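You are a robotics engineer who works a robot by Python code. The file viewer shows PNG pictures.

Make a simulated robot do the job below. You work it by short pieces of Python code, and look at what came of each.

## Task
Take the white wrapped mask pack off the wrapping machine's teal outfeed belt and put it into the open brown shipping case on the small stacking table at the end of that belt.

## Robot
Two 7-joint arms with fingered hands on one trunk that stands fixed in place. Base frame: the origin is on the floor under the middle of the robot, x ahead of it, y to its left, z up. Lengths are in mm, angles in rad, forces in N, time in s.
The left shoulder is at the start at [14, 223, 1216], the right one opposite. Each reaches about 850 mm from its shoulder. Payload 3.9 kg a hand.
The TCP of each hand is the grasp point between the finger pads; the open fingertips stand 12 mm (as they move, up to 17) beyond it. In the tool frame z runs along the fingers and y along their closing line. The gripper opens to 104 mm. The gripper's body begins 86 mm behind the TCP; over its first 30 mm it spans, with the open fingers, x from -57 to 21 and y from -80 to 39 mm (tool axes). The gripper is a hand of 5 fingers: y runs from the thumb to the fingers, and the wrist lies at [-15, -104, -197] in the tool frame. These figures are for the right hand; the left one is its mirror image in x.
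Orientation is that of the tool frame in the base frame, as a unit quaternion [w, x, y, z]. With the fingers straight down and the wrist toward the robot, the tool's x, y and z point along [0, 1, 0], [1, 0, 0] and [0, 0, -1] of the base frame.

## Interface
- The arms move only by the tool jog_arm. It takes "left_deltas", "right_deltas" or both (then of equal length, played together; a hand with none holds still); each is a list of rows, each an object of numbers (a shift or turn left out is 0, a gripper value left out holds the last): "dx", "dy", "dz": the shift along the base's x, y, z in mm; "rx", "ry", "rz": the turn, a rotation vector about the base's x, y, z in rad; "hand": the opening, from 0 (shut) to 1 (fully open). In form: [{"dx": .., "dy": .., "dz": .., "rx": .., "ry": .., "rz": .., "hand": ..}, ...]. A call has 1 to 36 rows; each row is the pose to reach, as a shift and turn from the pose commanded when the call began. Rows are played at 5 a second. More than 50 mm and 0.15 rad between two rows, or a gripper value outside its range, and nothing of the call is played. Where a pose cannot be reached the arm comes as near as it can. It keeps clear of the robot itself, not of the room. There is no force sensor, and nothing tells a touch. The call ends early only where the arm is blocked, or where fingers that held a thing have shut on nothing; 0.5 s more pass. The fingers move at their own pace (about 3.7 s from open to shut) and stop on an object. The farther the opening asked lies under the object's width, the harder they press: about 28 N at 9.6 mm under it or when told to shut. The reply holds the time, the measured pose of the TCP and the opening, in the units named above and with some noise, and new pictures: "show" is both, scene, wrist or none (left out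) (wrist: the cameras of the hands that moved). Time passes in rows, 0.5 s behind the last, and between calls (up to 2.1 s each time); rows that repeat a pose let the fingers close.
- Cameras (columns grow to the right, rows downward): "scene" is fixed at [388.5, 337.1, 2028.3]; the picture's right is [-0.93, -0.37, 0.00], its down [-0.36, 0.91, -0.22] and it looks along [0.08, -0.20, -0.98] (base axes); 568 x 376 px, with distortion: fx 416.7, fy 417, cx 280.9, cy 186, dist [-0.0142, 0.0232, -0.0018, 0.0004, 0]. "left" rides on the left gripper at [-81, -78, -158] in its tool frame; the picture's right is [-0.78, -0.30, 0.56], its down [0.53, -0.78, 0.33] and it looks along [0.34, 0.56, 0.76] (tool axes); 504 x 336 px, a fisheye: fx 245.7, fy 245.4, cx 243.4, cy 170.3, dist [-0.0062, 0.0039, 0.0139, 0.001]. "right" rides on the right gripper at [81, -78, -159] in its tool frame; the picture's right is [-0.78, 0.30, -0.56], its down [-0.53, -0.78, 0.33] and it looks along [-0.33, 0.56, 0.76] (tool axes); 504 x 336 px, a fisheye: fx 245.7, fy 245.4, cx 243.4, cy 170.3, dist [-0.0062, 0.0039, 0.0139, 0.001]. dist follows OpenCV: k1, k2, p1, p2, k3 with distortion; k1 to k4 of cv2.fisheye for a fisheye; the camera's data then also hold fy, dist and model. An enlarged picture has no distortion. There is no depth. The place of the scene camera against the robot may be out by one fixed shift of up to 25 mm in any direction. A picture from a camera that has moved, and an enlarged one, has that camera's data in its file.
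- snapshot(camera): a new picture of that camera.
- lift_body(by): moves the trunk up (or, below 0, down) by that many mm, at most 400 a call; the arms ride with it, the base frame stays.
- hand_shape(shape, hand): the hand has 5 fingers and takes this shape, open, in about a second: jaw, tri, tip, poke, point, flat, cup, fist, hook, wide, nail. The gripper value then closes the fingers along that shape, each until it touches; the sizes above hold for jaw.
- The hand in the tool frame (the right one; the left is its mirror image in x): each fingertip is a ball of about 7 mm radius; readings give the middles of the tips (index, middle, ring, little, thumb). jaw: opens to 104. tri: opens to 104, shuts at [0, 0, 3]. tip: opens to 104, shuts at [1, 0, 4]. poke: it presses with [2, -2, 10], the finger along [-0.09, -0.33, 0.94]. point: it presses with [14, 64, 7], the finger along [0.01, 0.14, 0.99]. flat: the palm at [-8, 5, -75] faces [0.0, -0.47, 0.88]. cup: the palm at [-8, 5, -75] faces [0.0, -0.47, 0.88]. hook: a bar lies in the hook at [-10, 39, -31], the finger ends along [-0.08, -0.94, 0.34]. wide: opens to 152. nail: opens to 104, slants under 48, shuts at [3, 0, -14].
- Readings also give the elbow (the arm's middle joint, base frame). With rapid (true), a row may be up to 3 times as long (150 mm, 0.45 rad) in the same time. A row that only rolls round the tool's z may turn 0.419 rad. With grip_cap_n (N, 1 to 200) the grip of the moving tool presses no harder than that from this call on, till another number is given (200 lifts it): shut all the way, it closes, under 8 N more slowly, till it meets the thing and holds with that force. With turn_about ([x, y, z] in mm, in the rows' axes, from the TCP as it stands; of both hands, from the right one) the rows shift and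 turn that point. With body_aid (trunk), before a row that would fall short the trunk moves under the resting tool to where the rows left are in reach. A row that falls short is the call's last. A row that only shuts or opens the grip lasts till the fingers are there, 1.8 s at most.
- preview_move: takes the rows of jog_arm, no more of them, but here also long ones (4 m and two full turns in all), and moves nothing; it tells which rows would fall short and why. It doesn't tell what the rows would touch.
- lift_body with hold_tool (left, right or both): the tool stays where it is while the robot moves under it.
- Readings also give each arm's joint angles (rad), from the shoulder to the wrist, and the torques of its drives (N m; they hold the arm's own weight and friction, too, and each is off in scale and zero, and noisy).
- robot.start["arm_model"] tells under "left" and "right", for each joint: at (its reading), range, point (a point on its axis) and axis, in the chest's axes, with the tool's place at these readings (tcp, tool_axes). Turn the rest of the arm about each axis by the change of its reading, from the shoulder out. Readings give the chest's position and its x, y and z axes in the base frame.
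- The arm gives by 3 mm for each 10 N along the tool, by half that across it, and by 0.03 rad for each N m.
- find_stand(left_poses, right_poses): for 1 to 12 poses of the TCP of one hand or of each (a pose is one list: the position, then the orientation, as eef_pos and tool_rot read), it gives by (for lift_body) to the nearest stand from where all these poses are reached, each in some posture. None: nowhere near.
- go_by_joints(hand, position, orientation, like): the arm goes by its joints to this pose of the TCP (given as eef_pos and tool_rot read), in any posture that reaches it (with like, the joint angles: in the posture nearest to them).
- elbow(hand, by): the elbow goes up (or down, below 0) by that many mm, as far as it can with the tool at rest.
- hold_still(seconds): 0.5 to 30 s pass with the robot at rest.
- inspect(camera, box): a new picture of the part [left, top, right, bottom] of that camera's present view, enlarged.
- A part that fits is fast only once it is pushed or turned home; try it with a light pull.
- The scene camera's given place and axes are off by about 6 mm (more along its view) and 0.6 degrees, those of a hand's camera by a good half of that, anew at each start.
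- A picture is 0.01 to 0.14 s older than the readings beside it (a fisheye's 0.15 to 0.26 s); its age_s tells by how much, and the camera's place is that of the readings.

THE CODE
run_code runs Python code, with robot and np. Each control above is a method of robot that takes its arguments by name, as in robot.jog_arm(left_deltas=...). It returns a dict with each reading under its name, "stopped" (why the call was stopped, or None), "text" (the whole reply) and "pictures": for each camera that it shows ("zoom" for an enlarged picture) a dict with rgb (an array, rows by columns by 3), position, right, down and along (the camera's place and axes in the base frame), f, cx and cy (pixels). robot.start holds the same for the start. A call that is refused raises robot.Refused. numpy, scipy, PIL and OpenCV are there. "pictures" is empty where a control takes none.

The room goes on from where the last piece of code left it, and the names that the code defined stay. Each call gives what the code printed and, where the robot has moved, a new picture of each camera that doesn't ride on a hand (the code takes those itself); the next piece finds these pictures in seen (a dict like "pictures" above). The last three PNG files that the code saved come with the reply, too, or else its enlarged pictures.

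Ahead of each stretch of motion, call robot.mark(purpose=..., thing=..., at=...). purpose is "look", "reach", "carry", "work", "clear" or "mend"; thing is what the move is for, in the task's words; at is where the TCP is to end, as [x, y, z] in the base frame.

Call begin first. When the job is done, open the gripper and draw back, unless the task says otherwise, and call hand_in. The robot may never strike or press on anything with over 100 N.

Request:
begin()

```text
The code runs in /workdir/runs/start0.
t: 0.0
left_eef_pos: [449.9, 276.5, 1432.9]
left_tool_rot: [0.0, 0.707, 0.707, -0.002]
left_opening: 103.4
left_shape: jaw
left_fingertips: [[-5.5, 58.1, 3.1], [10.7, 57.6, 4.4], [27.8, 59.9, -0.3], [42.7, 56.8, -19.2], [0.2, -59.4, 2.1]]
left_joint angles: [2.281, 0.691, -1.201, 1.243, 1.475, -1.963, 0.543]
left_joint torques: [18.3, -4.15, 3.11, -0.19, -0.33, 0.58, 0.02]
left_elbow: [212.6, 419.3, 1391.3]
right_eef_pos: [364.4, -60.2, 1445.3]
right_tool_rot: [0.0, 0.707, 0.707, 0.0]
right_opening: 103.7
right_shape: jaw
right_fingertips: [[5.8, 57.7, 2.6], [-10.9, 59.0, 3.8], [-28.1, 59.2, -0.5], [-42.9, 57.3, -18.4], [0.0, -58.8, 2.2]]
right_joint angles: [2.524, 0.358, -1.391, 1.37, -1.347, 1.894, -2.066]
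right_joint torques: [14.01, -0.15, 5.57, -4.21, -0.5, -0.43, -0.15]
right_elbow: [196.4, -320.9, 1467.3]
trunk travel left (down, up): [-330.0, 61.0]
chest position: [-25.4, 0.6, 1215.5]
chest axes: [[0.9999, -0.0002, -0.0158], [0.0002, 1.0, -0.0009], [0.0158, 0.0009, 0.9999]]
at 0 s; pictures: scene
```

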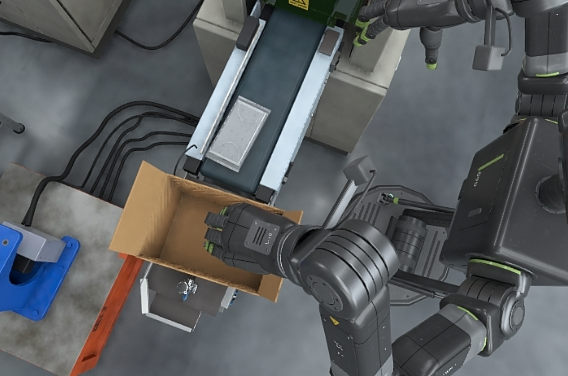

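```python
from PIL import Image
import json
print(robot.start.keys())
print(robot.start['arm_model'])
s=robot.start['pictures']['scene']
print({k:v for k,v in s.items() if k!='rgb'})
def sv(p,name,sc=1):
    im=Image.fromarray(np.asarray(p['rgb']).astype(np.uint8))
    if sc!=1: im=im.resize((int(im.width*sc),int(im.height*sc)),Image.LANCZOS)
    im.save(name)
z=robot.inspect(camera='scene',box=[100,60,340,320]); Z1=z['pictures']['zoom']; sv(Z1,'z1.png')
print({k:v for k,v in Z1.items() if k!='rgb'},Z1['rgb'].shape)
L0=robot.snapshot(camera='left')['pictures']['left']; sv(L0,'l0.png',2)
R0=robot.snapshot(camera='right')['pictures']['right']; sv(R0,'r0.png',2)
print({k:v for k,v in L0.items() if k!='rgb'})
print({k:v for k,v in R0.items() if k!='rgb'})
```

```text
dict_keys(['stopped', 'text', 't', 'left_eef_pos', 'left_tool_rot', 'left_opening', 'left_shape', 'left_fingertips', 'left_joint angles', 'left_joint torques', 'left_elbow', 'right_eef_pos', 'right_tool_rot', 'right_opening', 'right_shape', 'right_fingertips', 'right_joint angles', 'right_joint torques', 'right_elbow', 'trunk travel left (down, up)', 'chest position', 'chest axes', 'pictures', 'arm_model'])
{'left': {'at': [2.28062, 0.6908, -1.19991, 1.24302, 1.47411, -1.96297, 0.5421], 'range': [[-1.15192, 2.96706], [-0.40143, 2.56563], [-2.56563, 2.56563], [0.03491, 2.51327], [-2.86234, 2.86234], [-2.00713, 2.00713], [-3.00197, 3.00197]], 'point': [[39.1, 152.5, 0.7], [39.1, 222.0, 0.8], [96.5, 284.5, 50.3], [234.8, 416.2, 178.9], [282.3, 386.8, 260.4], [362.6, 289.0, 422.5], [396.3, 289.0, 379.1]], 'axis': [[0.0, -1.0, -0.0009], [-0.6522, -0.0007, 0.7581], [-0.5842, -0.6367, -0.5032], [0.7829, -0.2788, -0.5562], [-0.3906, 0.4756, -0.7882], [-0.4064, -0.8573, -0.316], [-0.6141, 0.0002, 0.7892]], 'slides': [False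, False, False, False, False, False, False], 'tcp': [470.1, 273.9, 226.9], 'tool_axes': [[-0.0009, 1.0, -0.0009], [0.9999, 0.0009, 0.0155], [0.0155, -0.0009, -0.9999]]}, 'right': {'at': [2.52357, 0.35709, -1.39103, 1.36939, -1.34722, 1.89351, -2.06682], 'range': [[-1.15192, 2.96706], [-0.40143, 2.56563], [-2.56563, 2.56563], [0.03491, 2.51327], [-2.86234, 2.86234], [-2.00713, 2.00713], [-3.00197, 3.00197]], 'point': [[39.1, -154.6, 0.5], [39.1, -224.1, 0.4], [92.4, -258.6, 75.5], [217.8, -320.4, 258.3], [243.8, -250.4, 323.0], [276.9, -79.2, 431.9], [310.7, -79.0, 388.5]], 'axis': [[0.0, -1.0, -0.0009], [0.8154, 0.0005, -0.5789], [0.5423, -0.3503, 0.7637], [-0.8385, -0.168, 0.5184], [0.1607, 0.8328, 0.5298], [-0.6936, 0.4771, -0.5396], [0.6149, 0.0021, -0.7886]], 'slides': [False, False, False, False, False, False, False], 'tcp': [384.5, -63.6, 236.5], 'tool_axes': [[-0.0002, 1.0, 0.0025], [0.9999, 0.0002, 0.0165], [0.0165, 0.0025, -0.9999]]}}
{'position': array([ 388.5,  337.1, 2028.3]), 'right': array([-0.9286, -0.371 ,  0.    ]), 'down': array([-0.3621,  0.9064, -0.2174]), 'along': array([ 0.0806, -0.2019, -0.9761]), 'f': 416.7, 'cx': 280.9, 'cy': 186.0, 'fy': 417.0, 'dist': array([-0.0142,  0.0232, -0.0018,  0.0004,  0.    ]), 'model': 'radial', 'age_s': 0.022}
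{'position': array([ 388.5,  337.1, 2028.3]), 'right': array([-0.9286, -0.371 ,  0.    ]), 'down': array([-0.3621,  0.9064, -0.2174]), 'along': array([ 0.0806, -0.2019, -0.9761]), 'f': 602.2, 'cx': 372.3, 'cy': 181.9, 'age_s': 0.022} (377, 568, 3)
{'position': array([ 372.7,  195.7, 1595. ]), 'right': array([-0.297 , -0.7775, -0.5543]), 'down': array([-0.7775,  0.5339, -0.3325]), 'along': array([ 0.5544,  0.3323, -0.7631]), 'f': 245.7, 'cx': 243.4, 'cy': 170.3, 'fy': 245.4, 'dist': array([-0.0062,  0.0039,  0.0139,  0.001 ]), 'model': 'fisheye', 'age_s': 0.155}
{'position': array([ 285.4,   20.6, 1604.4]), 'right': array([ 0.2966, -0.7759,  0.5568]), 'down': array([-0.7769, -0.535 , -0.3318]), 'along': array([ 0.5553, -0.3343, -0.7616]), 'f': 245.7, 'cx': 243.4, 'cy': 170.3, 'fy': 245.4, 'dist': array([-0.0062,  0.0039,  0.0139,  0.001 ]), 'model': 'fisheye', 'age_s': 0.225}
at 0 s; pictures: z1.png, l0.png, r0.png
```

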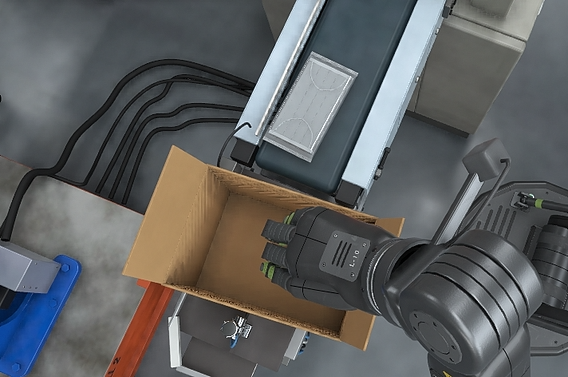

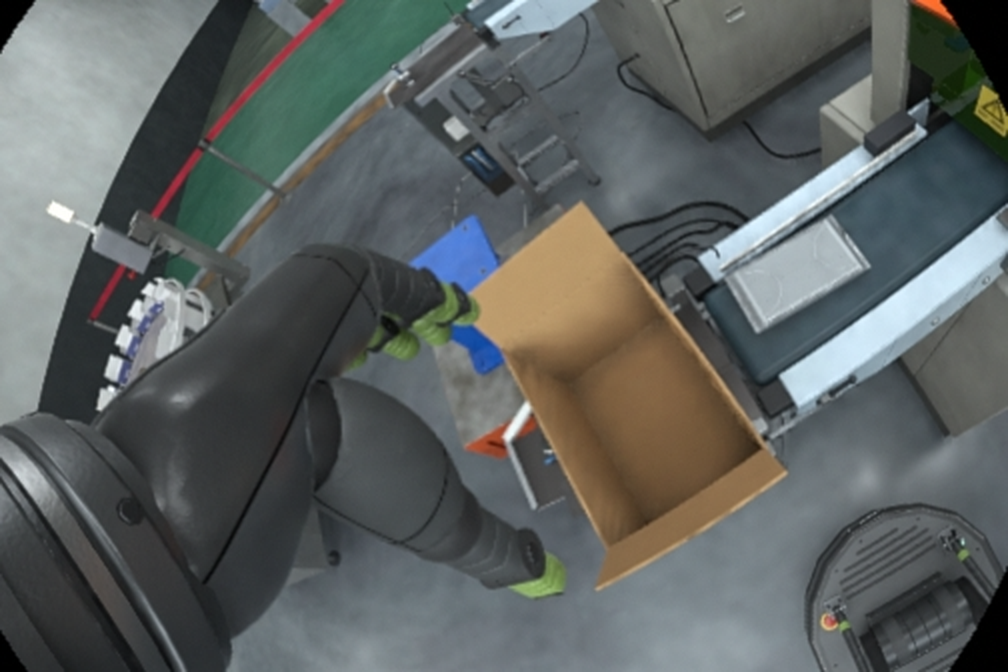

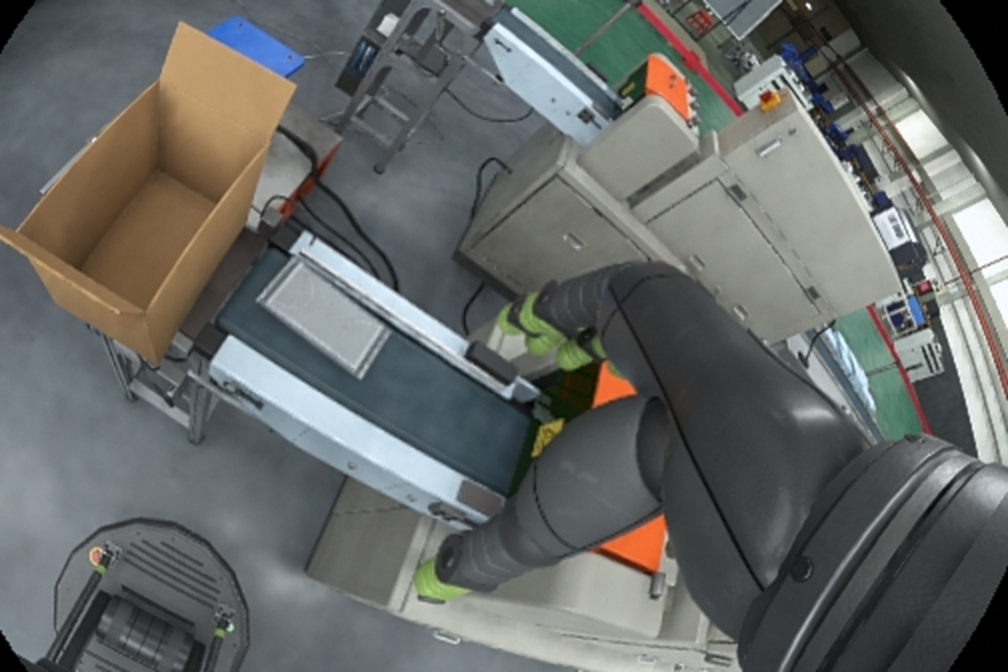

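```python
ZS=robot.inspect(camera='scene',box=[175,85,305,180])['pictures']['zoom']; sv(ZS,'zs.png',2)
ZL=robot.inspect(camera='left',box=[340,90,460,180])['pictures']['zoom']; sv(ZL,'zl.png',2)
ZR=robot.inspect(camera='right',box=[105,110,225,200])['pictures']['zoom']; sv(ZR,'zr.png',2)
for p in (ZS,ZL,ZR): print({k:v for k,v in p.items() if k!='rgb'},p['rgb'].shape)
```

```text
{'position': array([ 388.5,  337.1, 2028.3]), 'right': array([-0.9286, -0.371 ,  0.    ]), 'down': array([-0.3621,  0.9064, -0.2174]), 'along': array([ 0.0806, -0.2019, -0.9761]), 'f': 1652.6, 'cx': 446.3, 'cy': 400.1, 'age_s': 0.022} (377, 568, 3)
{'position': array([ 372.7,  195.7, 1595. ]), 'right': array([-0.297 , -0.7775, -0.5543]), 'down': array([-0.7775,  0.5339, -0.3325]), 'along': array([ 0.5544,  0.3323, -0.7631]), 'f': 592.6, 'cx': -246.3, 'cy': 375.1, 'age_s': 0.155} (504, 504, 3)
{'position': array([ 285.4,   20.6, 1604.4]), 'right': array([ 0.2966, -0.7759,  0.5568]), 'down': array([-0.7769, -0.535 , -0.3318]), 'along': array([ 0.5553, -0.3343, -0.7616]), 'f': 880.2, 'cx': 569.8, 'cy': 316.0, 'age_s': 0.225} (504, 504, 3)
at 0 s; pictures: zs.png, zl.png, zr.png
```

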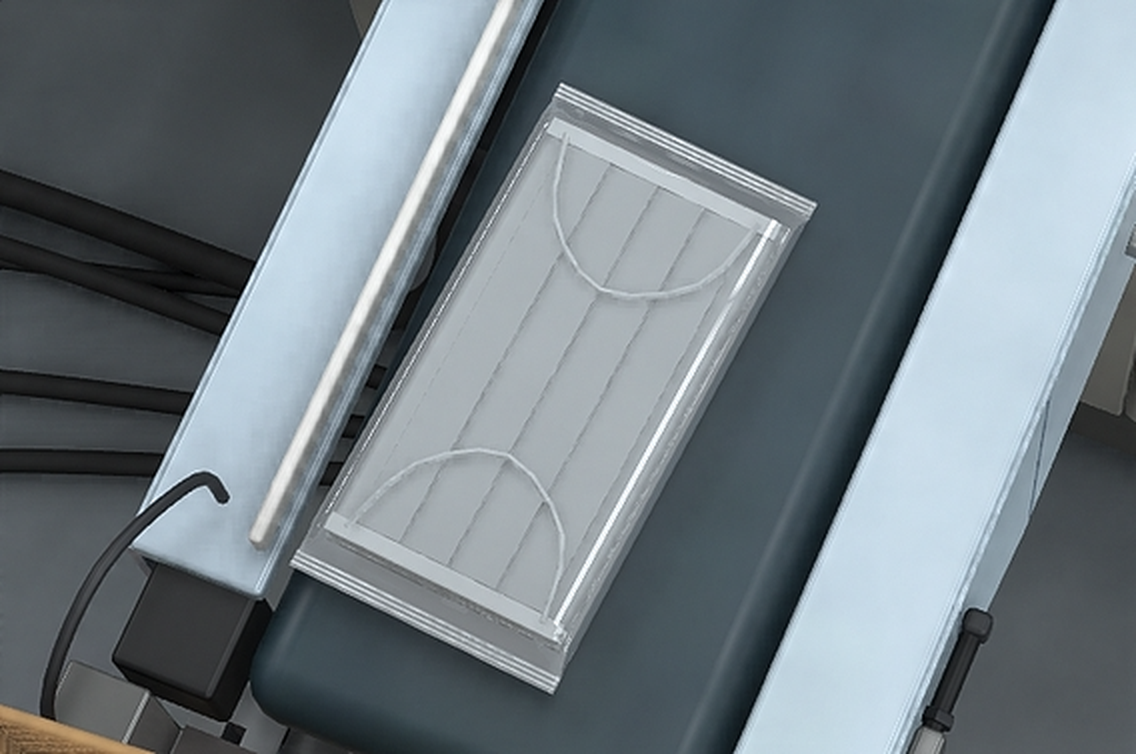

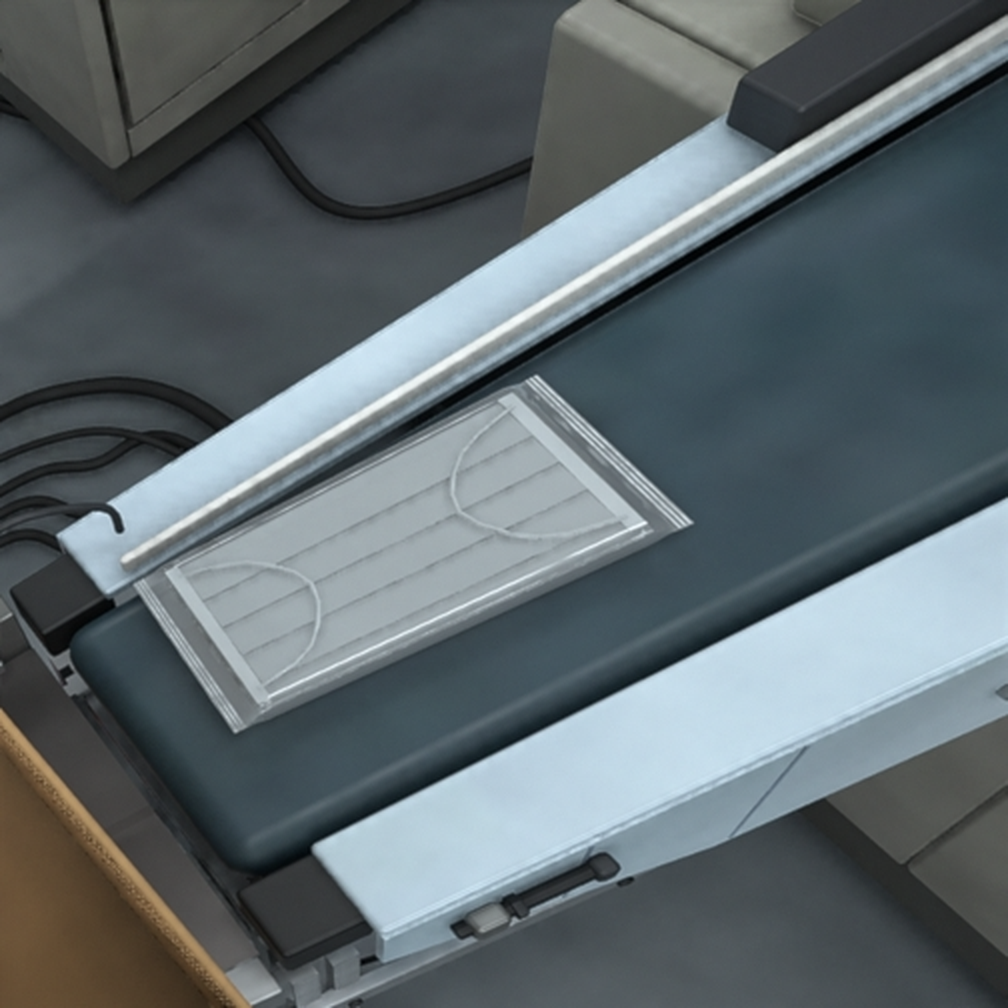

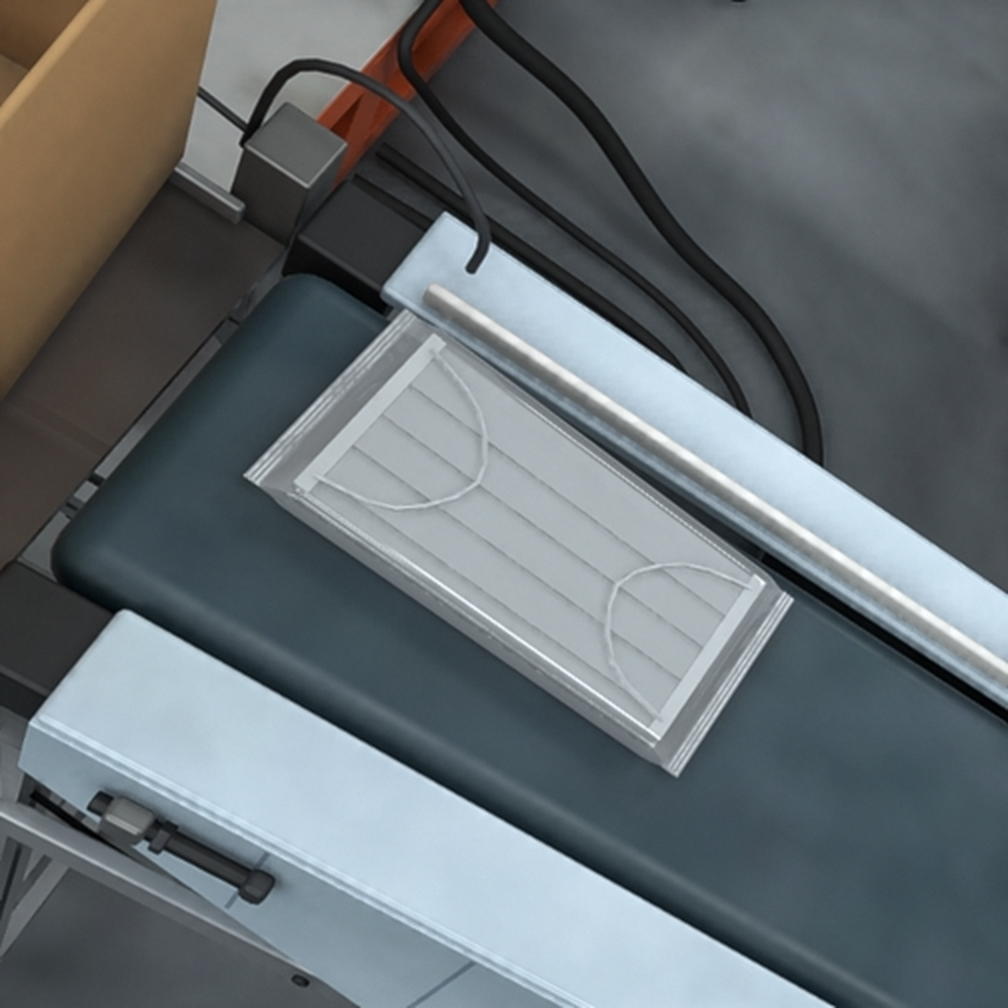

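```python
import cv2
from scipy.spatial.transform import Rotation as Rot
np.set_printoptions(precision=1,suppress=True,linewidth=160)
def ray(p,uv,sc=1):
    u=(uv[0]+0.5)/sc-0.5; v=(uv[1]+0.5)/sc-0.5
    K=np.array([[p['f'],0,p['cx']],[0,p.get('fy',p['f']),p['cy']],[0,0,1.]])
    if p.get('model')=='fisheye':
        x,y=cv2.fisheye.undistortPoints(np.array([[[u,v]]],float),K,np.array(p['dist'],float))[0,0]
    elif p.get('model')=='radial':
        x,y=cv2.undistortPoints(np.array([[[u,v]]],float),K,np.array(p['dist'],float))[0,0]
    else: x=(u-p['cx'])/p['f']; y=(v-p['cy'])/p['f']
    d=x*np.array(p['right'])+y*np.array(p['down'])+np.array(p['along'])
    return np.array(p['position'],float),d/np.linalg.norm(d)
def tri(rs):
    A=np.zeros((3,3));b=np.zeros(3)
    for o,d in rs:
        M=np.eye(3)-np.outer(d,d);A+=M;b+=M@o
    X=np.linalg.solve(A,b)
    return X,np.array([np.linalg.norm(np.cross(X-o,d)) for o,d in rs])
def proj(p,X,sc=1):
    X=np.atleast_2d(X)-np.array(p['position'])
    c=np.stack([X@np.array(p['right']),X@np.array(p['down']),X@np.array(p['along'])],1)
    K=np.array([[p['f'],0,p['cx']],[0,p.get('fy',p['f']),p['cy']],[0,0,1.]])
    if p.get('model')=='fisheye':
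        uv=cv2.fisheye.projectPoints(c[None],np.zeros(3),np.zeros(3),K,np.array(p['dist'],float))[0].reshape(-1,2)
    elif p.get('model')=='radial':
        uv=cv2.projectPoints(c,np.zeros(3),np.zeros(3),K,np.array(p['dist'],float))[0].reshape(-1,2)
    else: uv=c[:,:2]/c[:,2:]*p['f']+[p['cx'],p['cy']]
    return (uv+0.5)*sc-0.5
def onz(p,uv,z,sc=1):
    o,d=ray(p,uv,sc); return o+d*(z-o[2])/d[2]
pts={'A':[(562,83),(535,375),(794,599)],'B':[(817,204),(693,522),(677,776)],'C':[(553,693),(236,732),(244,476)],'D':[(291,565),(133,586),(403,309)],
'a':[(553,118),(510,394),(765,581)],'d':[(325,528),(166,572),(436,334)],
'loopA':[(567,136),(508,406),(752,584)],'loopD':[(350,524),(186,572),(434,352)],'loopC':[(546,618),(268,682),(318,480)],'loopB':[(760,226),(620,522),(655,716)],
'railin':[(262,597),(108,594),(383,288)],'railout':[(133,547),(58,535),(445,212)],'rod':[(258,542),(127,562),(430,294)],'hole':[(224,499),(119,530),(472,270)]}
for k,v in pts.items():
    rs=[ray(p,uv,2) for p,uv in zip((ZS,ZL,ZR),v)]
    print(k,*tri(rs),' LR',*tri(rs[1:]))
print('nearrail',*tri([ray(ZL,(313,847),2),ray(ZR,(125,610),2)]))
BS=robot.inspect(camera='scene',box=[100,150,320,340])['pictures']['zoom']; sv(BS,'bs.png',2)
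BL=robot.inspect(camera='left',box=[220,90,410,305])['pictures']['zoom']; sv(BL,'bl.png',2)
BR=robot.inspect(camera='right',box=[0,0,160,200])['pictures']['zoom']; sv(BR,'br.png',2)
```

```text
A [ 700.7 -112.9  898.9] [10.7  4.9  6.5]  LR [ 710.6 -122.   886.6] [0.4 0.4]
B [ 596.  -105.   896.8] [11.2  5.3  6.2]  LR [ 601.4 -112.1  891.1] [0.2 0.2]
C [617.2 100.7 885. ] [10.4  5.6  4.9]  LR [619.8  96.8 887.8] [0.3 0.3]
D [722.   92.9 889.2] [10.   5.1  5.1]  LR [728.2  89.  884.8] [0.5 0.5]
a [696.4 -96.5 905.1] [10.5  4.6  6.2]  LR [ 704.3 -104.2  896.2] [0.1 0.1]
d [714.5  76.5 897.6] [11.2  5.2  6.1]  LR [721.6  71.8 892.2] [0. 0.]
loopA [688.7 -90.6 909.2] [11.   4.7  7. ]  LR [699.4 -99.6 895.8] [0. 0.]
loopD [705.2  71.6 901.6] [11.8  7.2  4.8]  LR [707.8  66.8 904.1] [1.4 1.4]
loopC [627.7  76.9 897. ] [11.7  7.6  4.1]  LR [628.1  72.5 904.7] [1.5 1.5]
loopB [610.  -83.5 906.7] [9.4 4.  5.6]  LR [615.7 -89.7 899.9] [0.2 0.2]
railin [729.5 105.5 881.8] [11.   5.6  5.5]  LR [735.8 101.2 878. ] [0.4 0.4]
railout [780.4 105.8 883.9] [11.4  5.8  6.2]  LR [791.8 101.4 872.9] [0.6 0.6]
rod [736.9  88.2 888.6] [11.1  6.4  4.9]  LR [742.1  83.7 886.6] [1.2 1.2]
hole [751.9  80.7 899.7] [11.   5.6  5.9]  LR [762.1  76.  889.9] [0.6 0.6]
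nearrail [551.2 101.7 876.4] [0.3 0.3]
at 0 s; pictures: bs.png, bl.png, br.png
```

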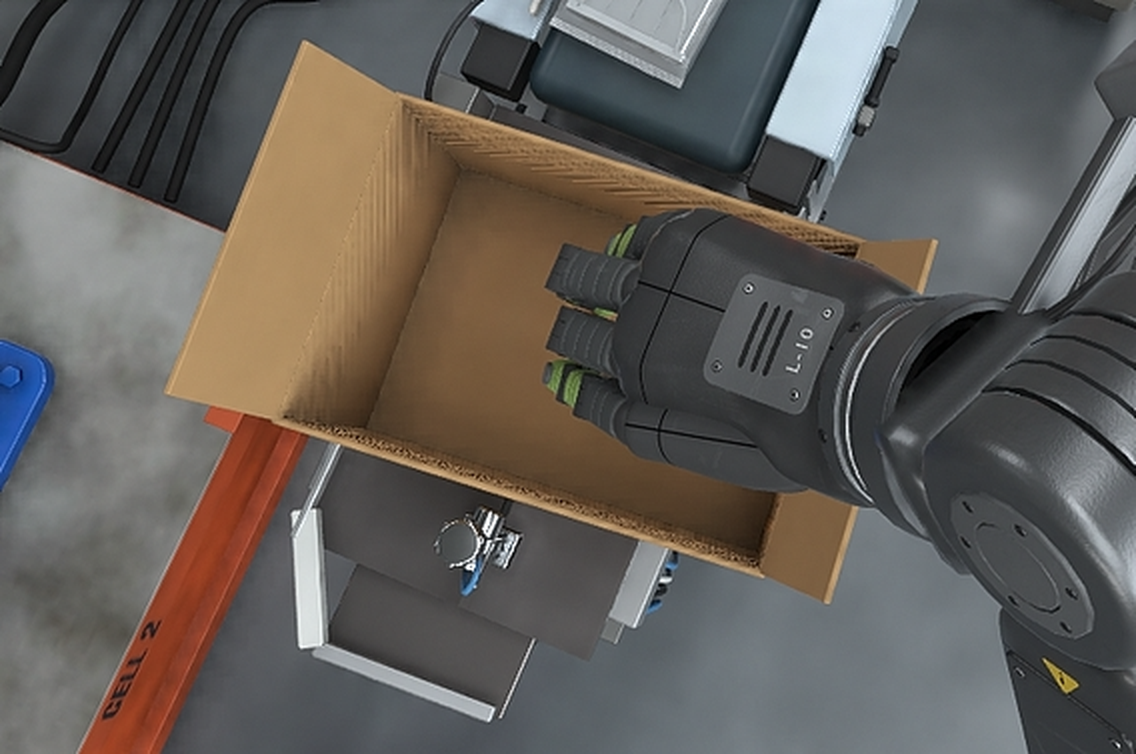

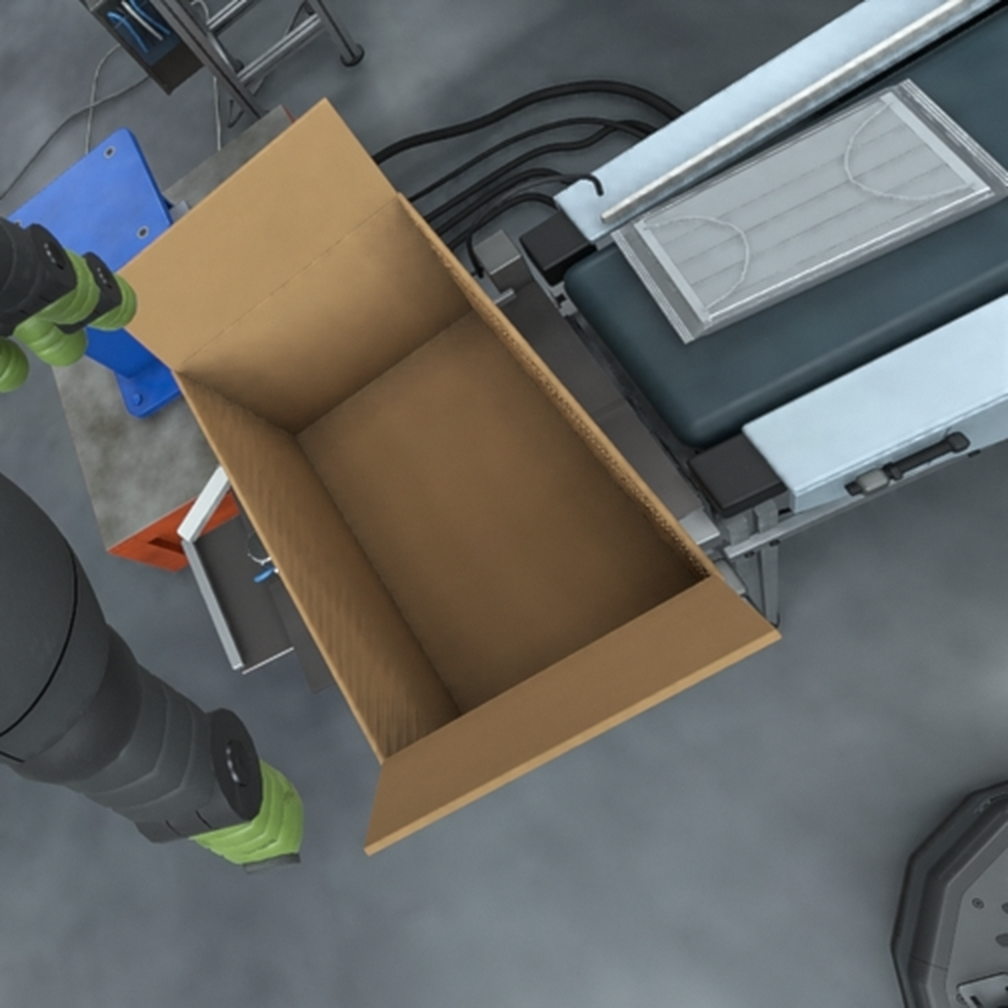

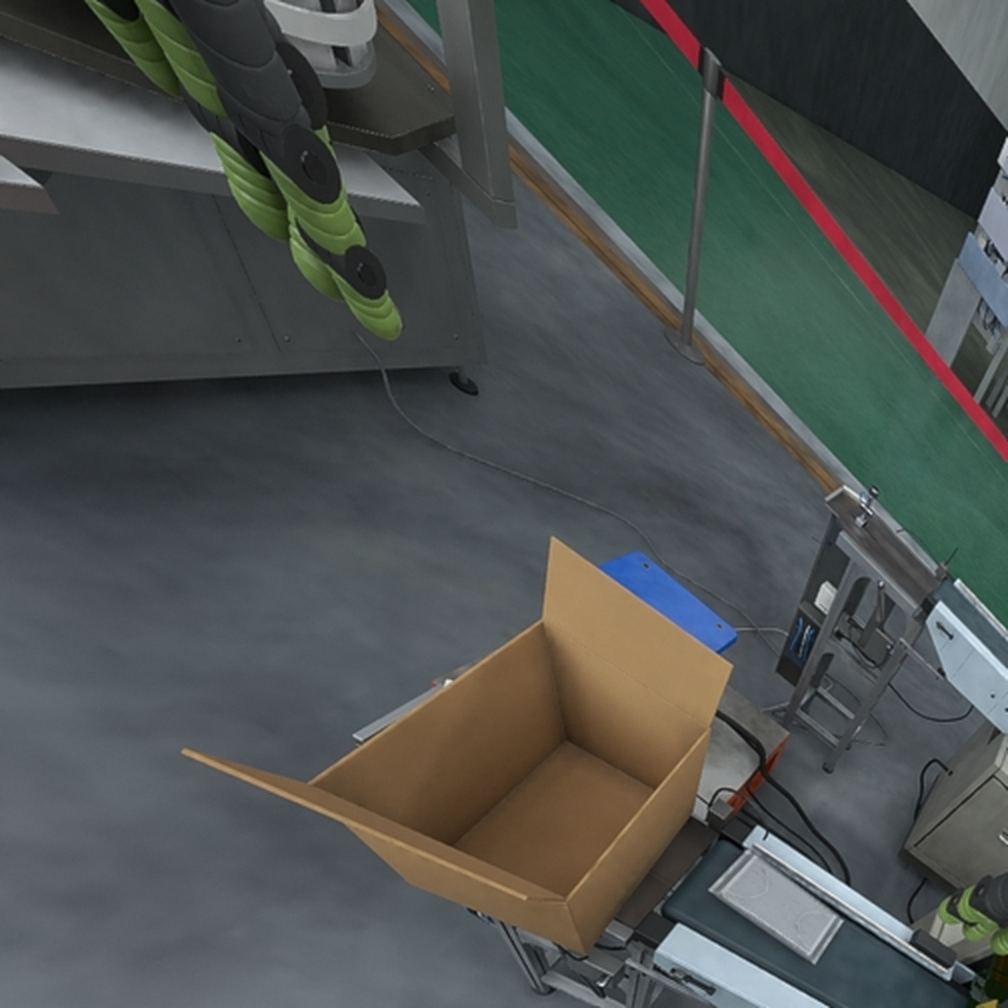

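```python
bp={'rimFR':[(398,93),(399,193),(709,731)],'rimFL':[(277,420),(174,372),(542,620)],'rimNL':[(762,575),(383,762),(310,782)],'rimNR':[(862,241),(716,574),(568,902)],
'flapFR':[(304,41),(325,98),(733,664)],'flapNR':[(937,240),(780,636),(526,897)],'flapNL':[(830,603),(367,853),(183,750)],'floorFL':[(367,425),(297,433),(567,740)]}
for k,v in bp.items():
    rs=[ray(p,uv,2) for p,uv in zip((BS,BL,BR),v)]
    print(k,*tri(rs),' LR',*tri(rs[1:]))
print(tri([ray(BS,(461,167),2),ray(BL,(473,308),2)]))
ZS2=robot.inspect(camera='scene',box=[190,105,260,175])['pictures']['zoom']; sv(ZS2,'zs2.png',2)
ZL2=robot.inspect(camera='left',box=[350,115,405,170])['pictures']['zoom']; sv(ZL2,'zl2.png',2)
ZR2=robot.inspect(camera='right',box=[143,138,199,194])['pictures']['zoom']; sv(ZR2,'zr2.png',2)
```

```text
rimFR [ 736.   204.8 1075.2] [9.6 7.4 4. ]  LR [ 746.4  202.9 1067.2] [3.2 3.2]
rimFL [ 718.8  407.2 1075.9] [9.4 5.  5.1]  LR [ 731.7  411.4 1064.5] [0.4 0.4]
rimNL [ 429.4  386.4 1053.6] [8.9 2.6 6.6]  LR [ 431.9  380.5 1061.8] [2. 2.]
rimNR [ 446.7  182.  1045.6] [8.7 5.  4.1]  LR [ 448.4  178.3 1053.6] [0.2 0.2]
flapFR [ 761.1  208.6 1171.6] [10.5  5.6  5.4]  LR [ 770.3  205.9 1167.1] [1. 1.]
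flapNR [ 404.1  179.7 1140.4] [9.6 5.  5.7]  LR [ 405.8  174.9 1151.5] [1.1 1.1]
flapNL [ 387.5  382.7 1136.8] [7.9 2.3 5.8]  LR [ 390.4  377.7 1143.1] [1.6 1.6]
floorFL [734.2 405.2 849. ] [8.7 5.4 3.6]  LR [742.8 406.5 840.5] [1.2 1.2]
(array([739.7, 212.4, 872. ]), array([6.6, 6.6]))
at 0 s; pictures: zs2.png, zl2.png, zr2.png
```

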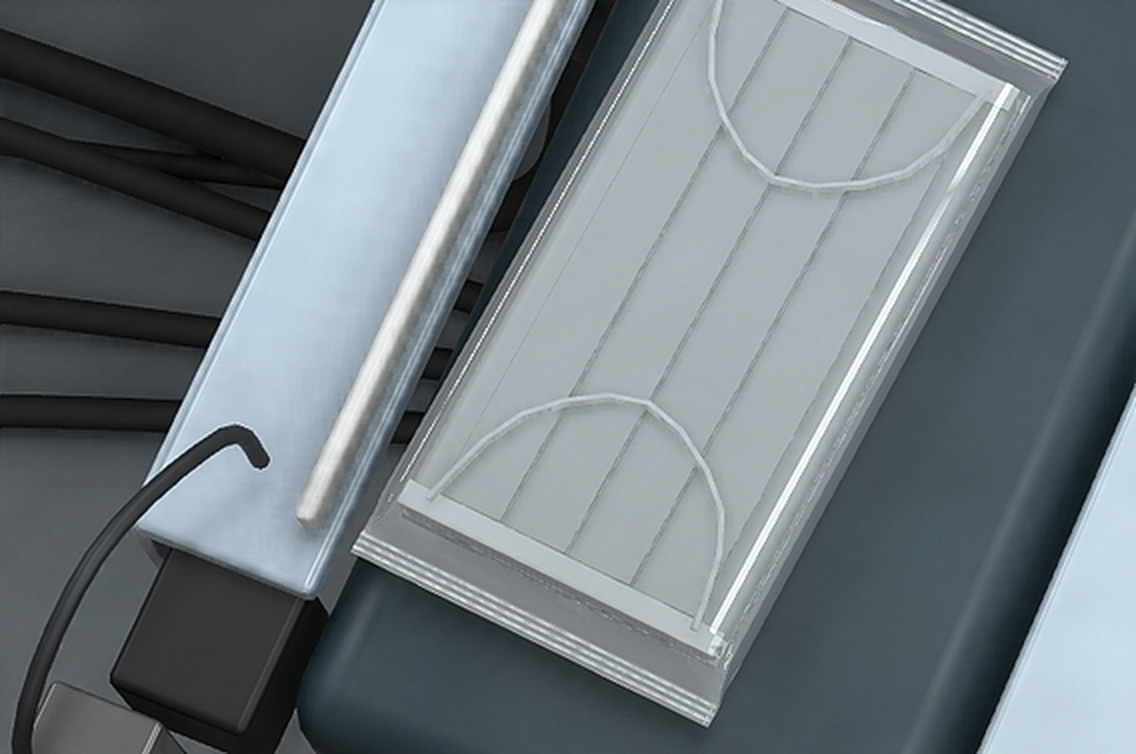

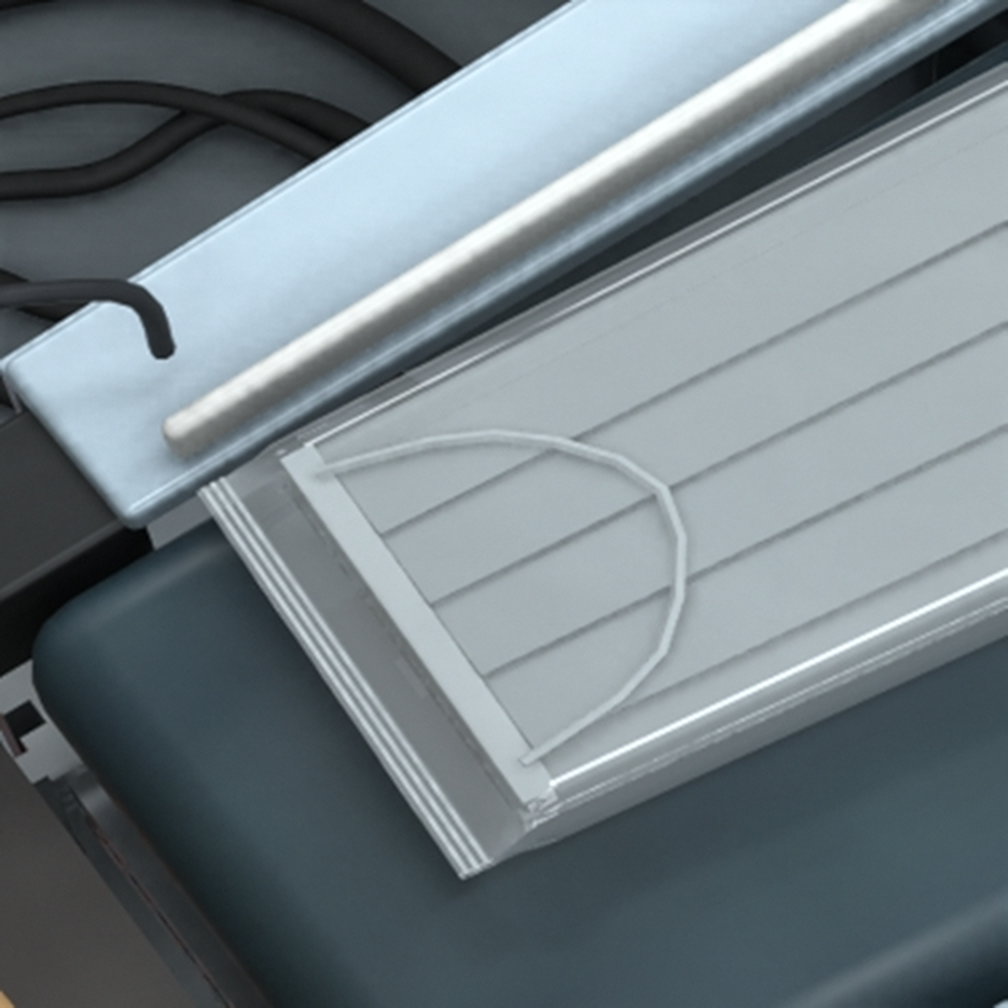

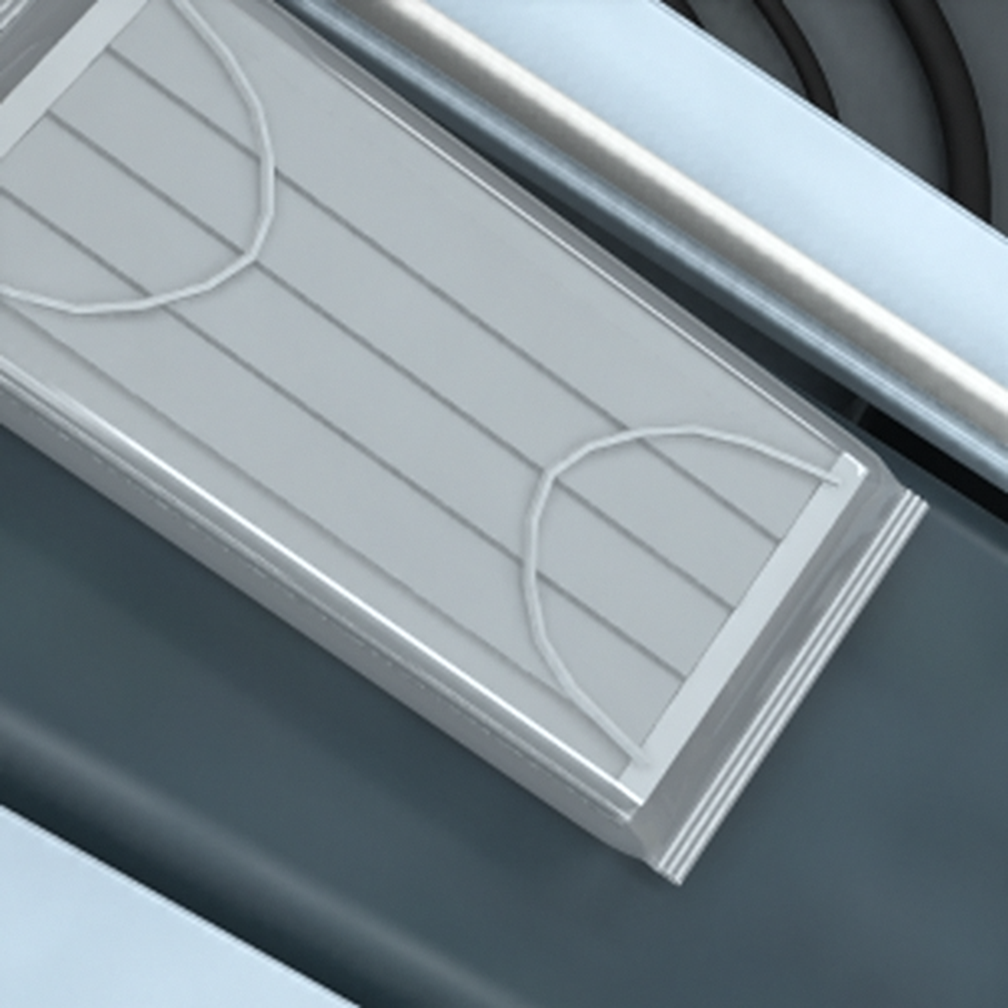

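```python
AS=robot.inspect(camera='scene',box=[190,140,480,376])['pictures']['zoom']; sv(AS,'as.png',2)
AS2=robot.inspect(camera='scene',box=[300,0,568,180])['pictures']['zoom']; sv(AS2,'as2.png',2)
S0=robot.snapshot(camera='scene')['pictures']['scene']; sv(S0,'s0.png',2)
def Rtool(yaw,tx=0,ty=0):
    R0_=np.array([[0,1,0],[1,0,0],[0,0,-1.]]).T
    return Rot.from_euler('z',yaw,degrees=True).as_matrix()@R0_@Rot.from_euler('xy',[tx,ty],degrees=True).as_matrix()
def quat(R):
    q=Rot.from_matrix(R).as_quat(); return [float(q[3]),float(q[0]),float(q[1]),float(q[2])]
def Rq(q): return Rot.from_quat([q[1],q[2],q[3],q[0]]).as_matrix()
g=[665,-12,880]+quat(Rtool(-5))
for poses in ([g],[[570,290,880]+quat(Rtool(-85,20))],[[570,290,880]+quat(Rtool(-85,-20))]):
    r=robot.find_stand(left_poses=poses); print(r)
print(Rtool(-85,20)@np.array([15,-104,-197]))
```

```text
{'stopped': None, 'text': 'by: -300.0', 'by': -300.0, 'pictures': {}}
{'stopped': None, 'text': 'by: -300.0', 'by': -300.0, 'pictures': {}}
{'stopped': None, 'text': 'by: -300.0', 'by': -300.0, 'pictures': {}}
[ 12.3  31.5 220.7]
at 0 s; pictures: scene, as.png, as2.png, s0.png
```

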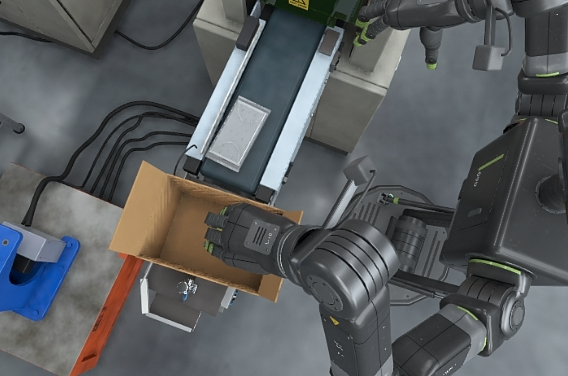

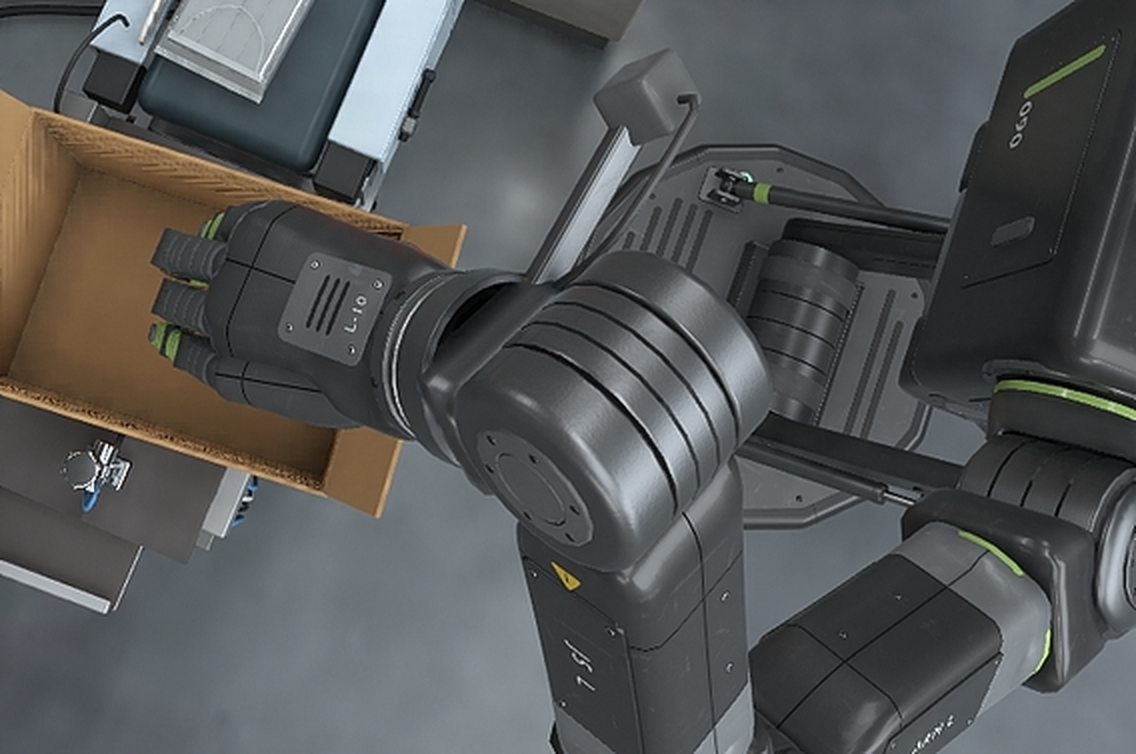

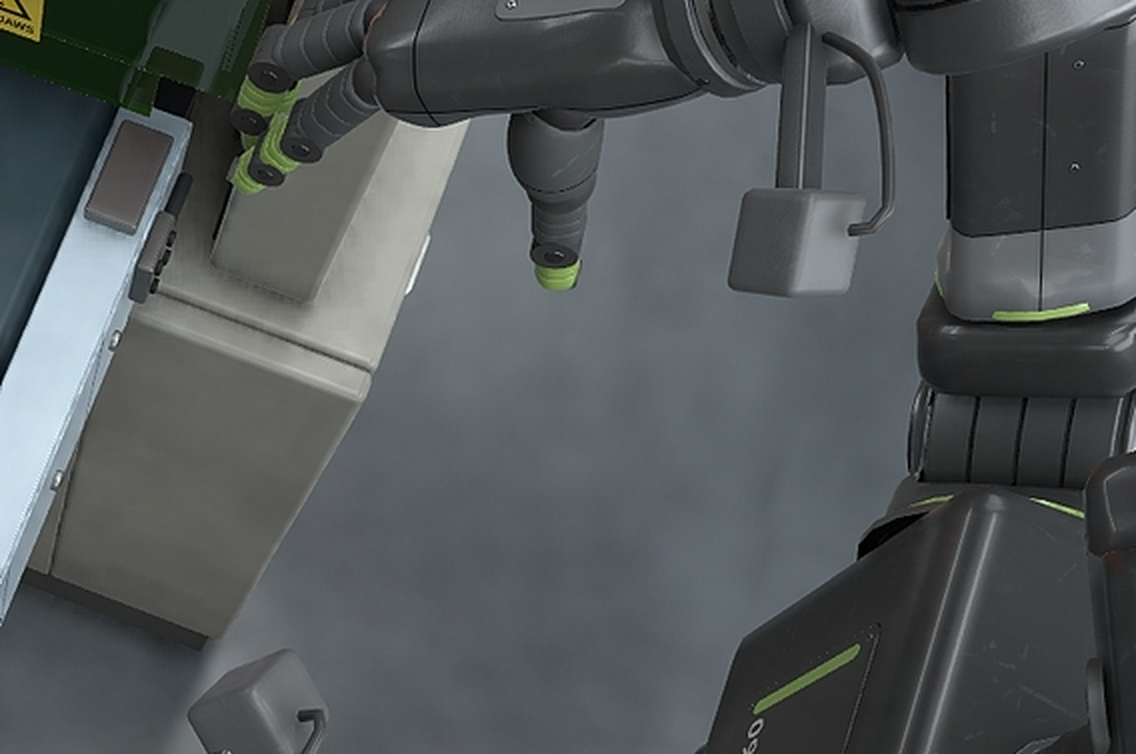

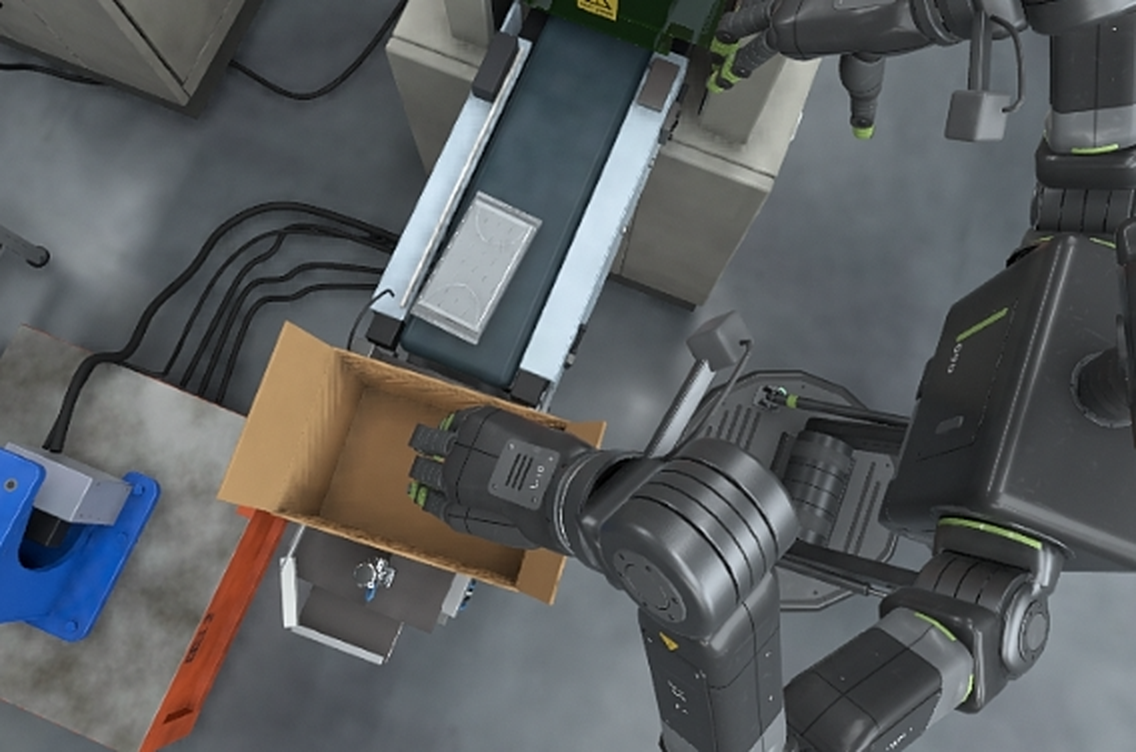

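```python
AM=robot.start['arm_model']
def chest(r): return np.array(r['chest position'],float),np.array(r['chest axes'],float).T
C0=chest(robot.start)
def fk(q,C=C0,side='left'):
    m=AM[side]; P=np.array(m['point'],float);A=np.array(m['axis'],float);A/=np.linalg.norm(A,axis=1)[:,None]
    R=np.eye(3);t=np.zeros(3);Ps=[];As=[]
    for i in range(7):
        Ps.append(R@P[i]+t);As.append(R@A[i])
        Ri=cv2.Rodrigues(A[i]*(q[i]-m['at'][i]))[0]
        t=t+R@(P[i]-Ri@P[i]);R=R@Ri
    p=R@np.array(m['tcp'])+t;Rt=R@np.array(m['tool_axes']).T
    c,Rc=C
    return Rc@p+c,Rc@Rt,np.array(Ps)@Rc.T+c,np.array(As)@Rc.T
q0=np.array(robot.start['left_joint angles'])
p,R,Ps,As=fk(q0);print(p,R,Ps,sep='\n')
for e in (0.035,0.1,0.2,0.3,0.5,0.8,1.0,1.5):
    q=q0.copy();q[3]=e;_,_,Ps,_=fk(q);print(e,np.linalg.norm(Ps[5]-Ps[1]))
for pos,Rr in [([665,-12,880],Rtool(-5)),([665,-12,920],Rtool(-5)),([665,-12,1000],Rtool(-5)),([620,-12,880],Rtool(-5)),([580,-12,880],Rtool(-5)),([570,290,880],Rtool(-85,20)),([540,290,880],Rtool(-85,20)),([500,290,880],Rtool(-85,20)),([570,290,950],Rtool(-85,20)),([570,290,1100],Rtool(-85,20))]:
    print(pos,robot.find_stand(left_poses=[pos+quat(Rr)])['text'],robot.find_stand(right_poses=[pos+quat(Rr)])['text'])
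def row(p,R,p0,R0_,hand=None):
    d=np.array(p)-p0; rv=Rot.from_matrix(R@R0_.T).as_rotvec()
    r=dict(dx=float(d[0]),dy=float(d[1]),dz=float(d[2]),rx=float(rv[0]),ry=float(rv[1]),rz=float(rv[2]))
    if hand is not None: r['hand']=float(hand)
    return r
pL0=np.array(robot.start['left_eef_pos']);RL0=Rq(robot.start['left_tool_rot'])
print(robot.preview_move(left_deltas=[row([660,-12,1100],Rtool(-5),pL0,RL0),row([665,-12,890],Rtool(-5),pL0,RL0)]))
```

```text
[ 448.2  274.6 1434.6]
[[-0.  1. -0.]
 [ 1.  0. -0.]
 [-0. -0. -1.]]
[[  13.7  153.1 1215.4]
 [  13.8  222.6 1215.5]
 [  71.9  285.1 1264. ]
 [ 212.2  417.  1390.3]
 [ 261.   387.6 1471.1]
 [ 344.   289.9 1631.9]
 [ 377.   289.9 1587.9]]
0.035 630.6461362847419
0.1 631.2554860095994
0.2 630.8931226792331
0.3 628.9563180482616
0.5 620.3827617584112
0.8 595.9632544235076
1.0 572.2159919737659
1.5 488.556432671527
[665, -12, 880] by: -300.0 by: -300.0
[665, -12, 920] by: -200.0 by: -200.0
[665, -12, 1000] by: -200.0 by: -200.0
[620, -12, 880] by: -200.0 by: -200.0
[580, -12, 880] by: -100.0 by: -100.0
[570, 290, 880] by: -300.0 by: None
[540, 290, 880] by: -200.0 by: None
[500, 290, 880] by: -100.0 by: None
[570, 290, 950] by: -200.0 by: None
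[570, 290, 1100] by: 0.0 by: None
{'stopped': None, 'text': 'every row is in reach\nleft fingertips at the last pose, as now bent (base frame): [[721.0, -24.0, 889.0], [724.0, -7.0, 888.0], [726.0, 9.0, 892.0], [724.0, 25.0, 911.0], [605.0, -8.0, 890.0]]', 'every row is in reach': '', 'left fingertips at the last pose, as now bent (base frame)': [[721.0, -24.0, 889.0], [724.0, -7.0, 888.0], [726.0, 9.0, 892.0], [724.0, 25.0, 911.0], [605.0, -8.0, 890.0]], 'pictures': {}}
at 0 s; pictures: scene
```

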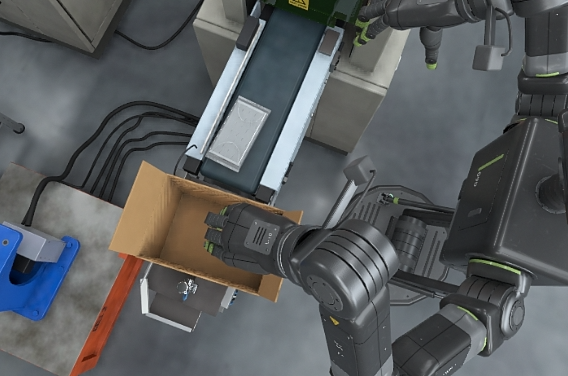

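```python
import time
WL=np.array([15,-104,-197.])
def by_for_wrist(w,Rr):
    pos=np.array(w)-Rr@WL
    return robot.find_stand(left_poses=[[float(x) for x in pos]+quat(Rr)])['by']
Rr=Rtool(0,40)
t=time.time()
for z in (1400,1100,800):
    print(z,[(x,by_for_wrist([x,223,z],Rr)) for x in range(420,780,30)],time.time()-t)
```

```text
1400 [(420, 0.0), (450, 0.0), (480, 0.0), (510, 0.0), (540, 0.0), (570, 0.0), (600, None), (630, None), (660, None), (690, None), (720, None), (750, None)] 1.4294469356536865
1100 [(420, 0.0), (450, 0.0), (480, 0.0), (510, 0.0), (540, -100.0), (570, -200.0), (600, -300.0), (630, -300.0), (660, -300.0), (690, None), (720, None), (750, None)] 2.93054461479187
800 [(420, -100.0), (450, -200.0), (480, -200.0), (510, -200.0), (540, -200.0), (570, -300.0), (600, -300.0), (630, -300.0), (660, -300.0), (690, -300.0), (720, -300.0), (750, None)] 4.467220783233643
at 0 s; pictures: scene
```

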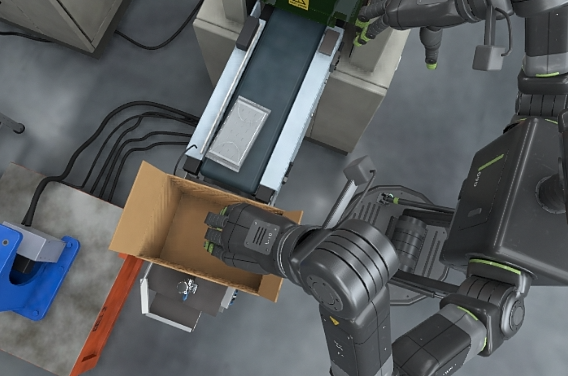

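```python
t=time.time()
Rr=Rtool(0,0)
sym={0.0:'0',-100.0:'1',-200.0:'2',-300.0:'3',None:'.'}
grid={}
for z in (1300,1200,1100,1000,900,800,700,600):
    line=''
    for x in range(300,800,15):
        b=by_for_wrist([x,223,z],Rr);grid[x,z]=b;line+=sym.get(b,'?')
    print(z,line,round(time.time()-t))
print(set(grid.values()))
```

```text
1300 000000000000000000000............. 4
1200 00000000000000011222222........... 9
1100 00000000000000011223333333........ 13
1000 0000000000001111222233333333...... 18
900 00000000111111222223333333333..... 23
800 01111111112222222333333333333..... 27
700 1112222222222333333333333333...... 33
600 2222222333333333333333333......... 37
{0.0, None, -300.0, -200.0, -100.0}
at 0 s; pictures: scene
```

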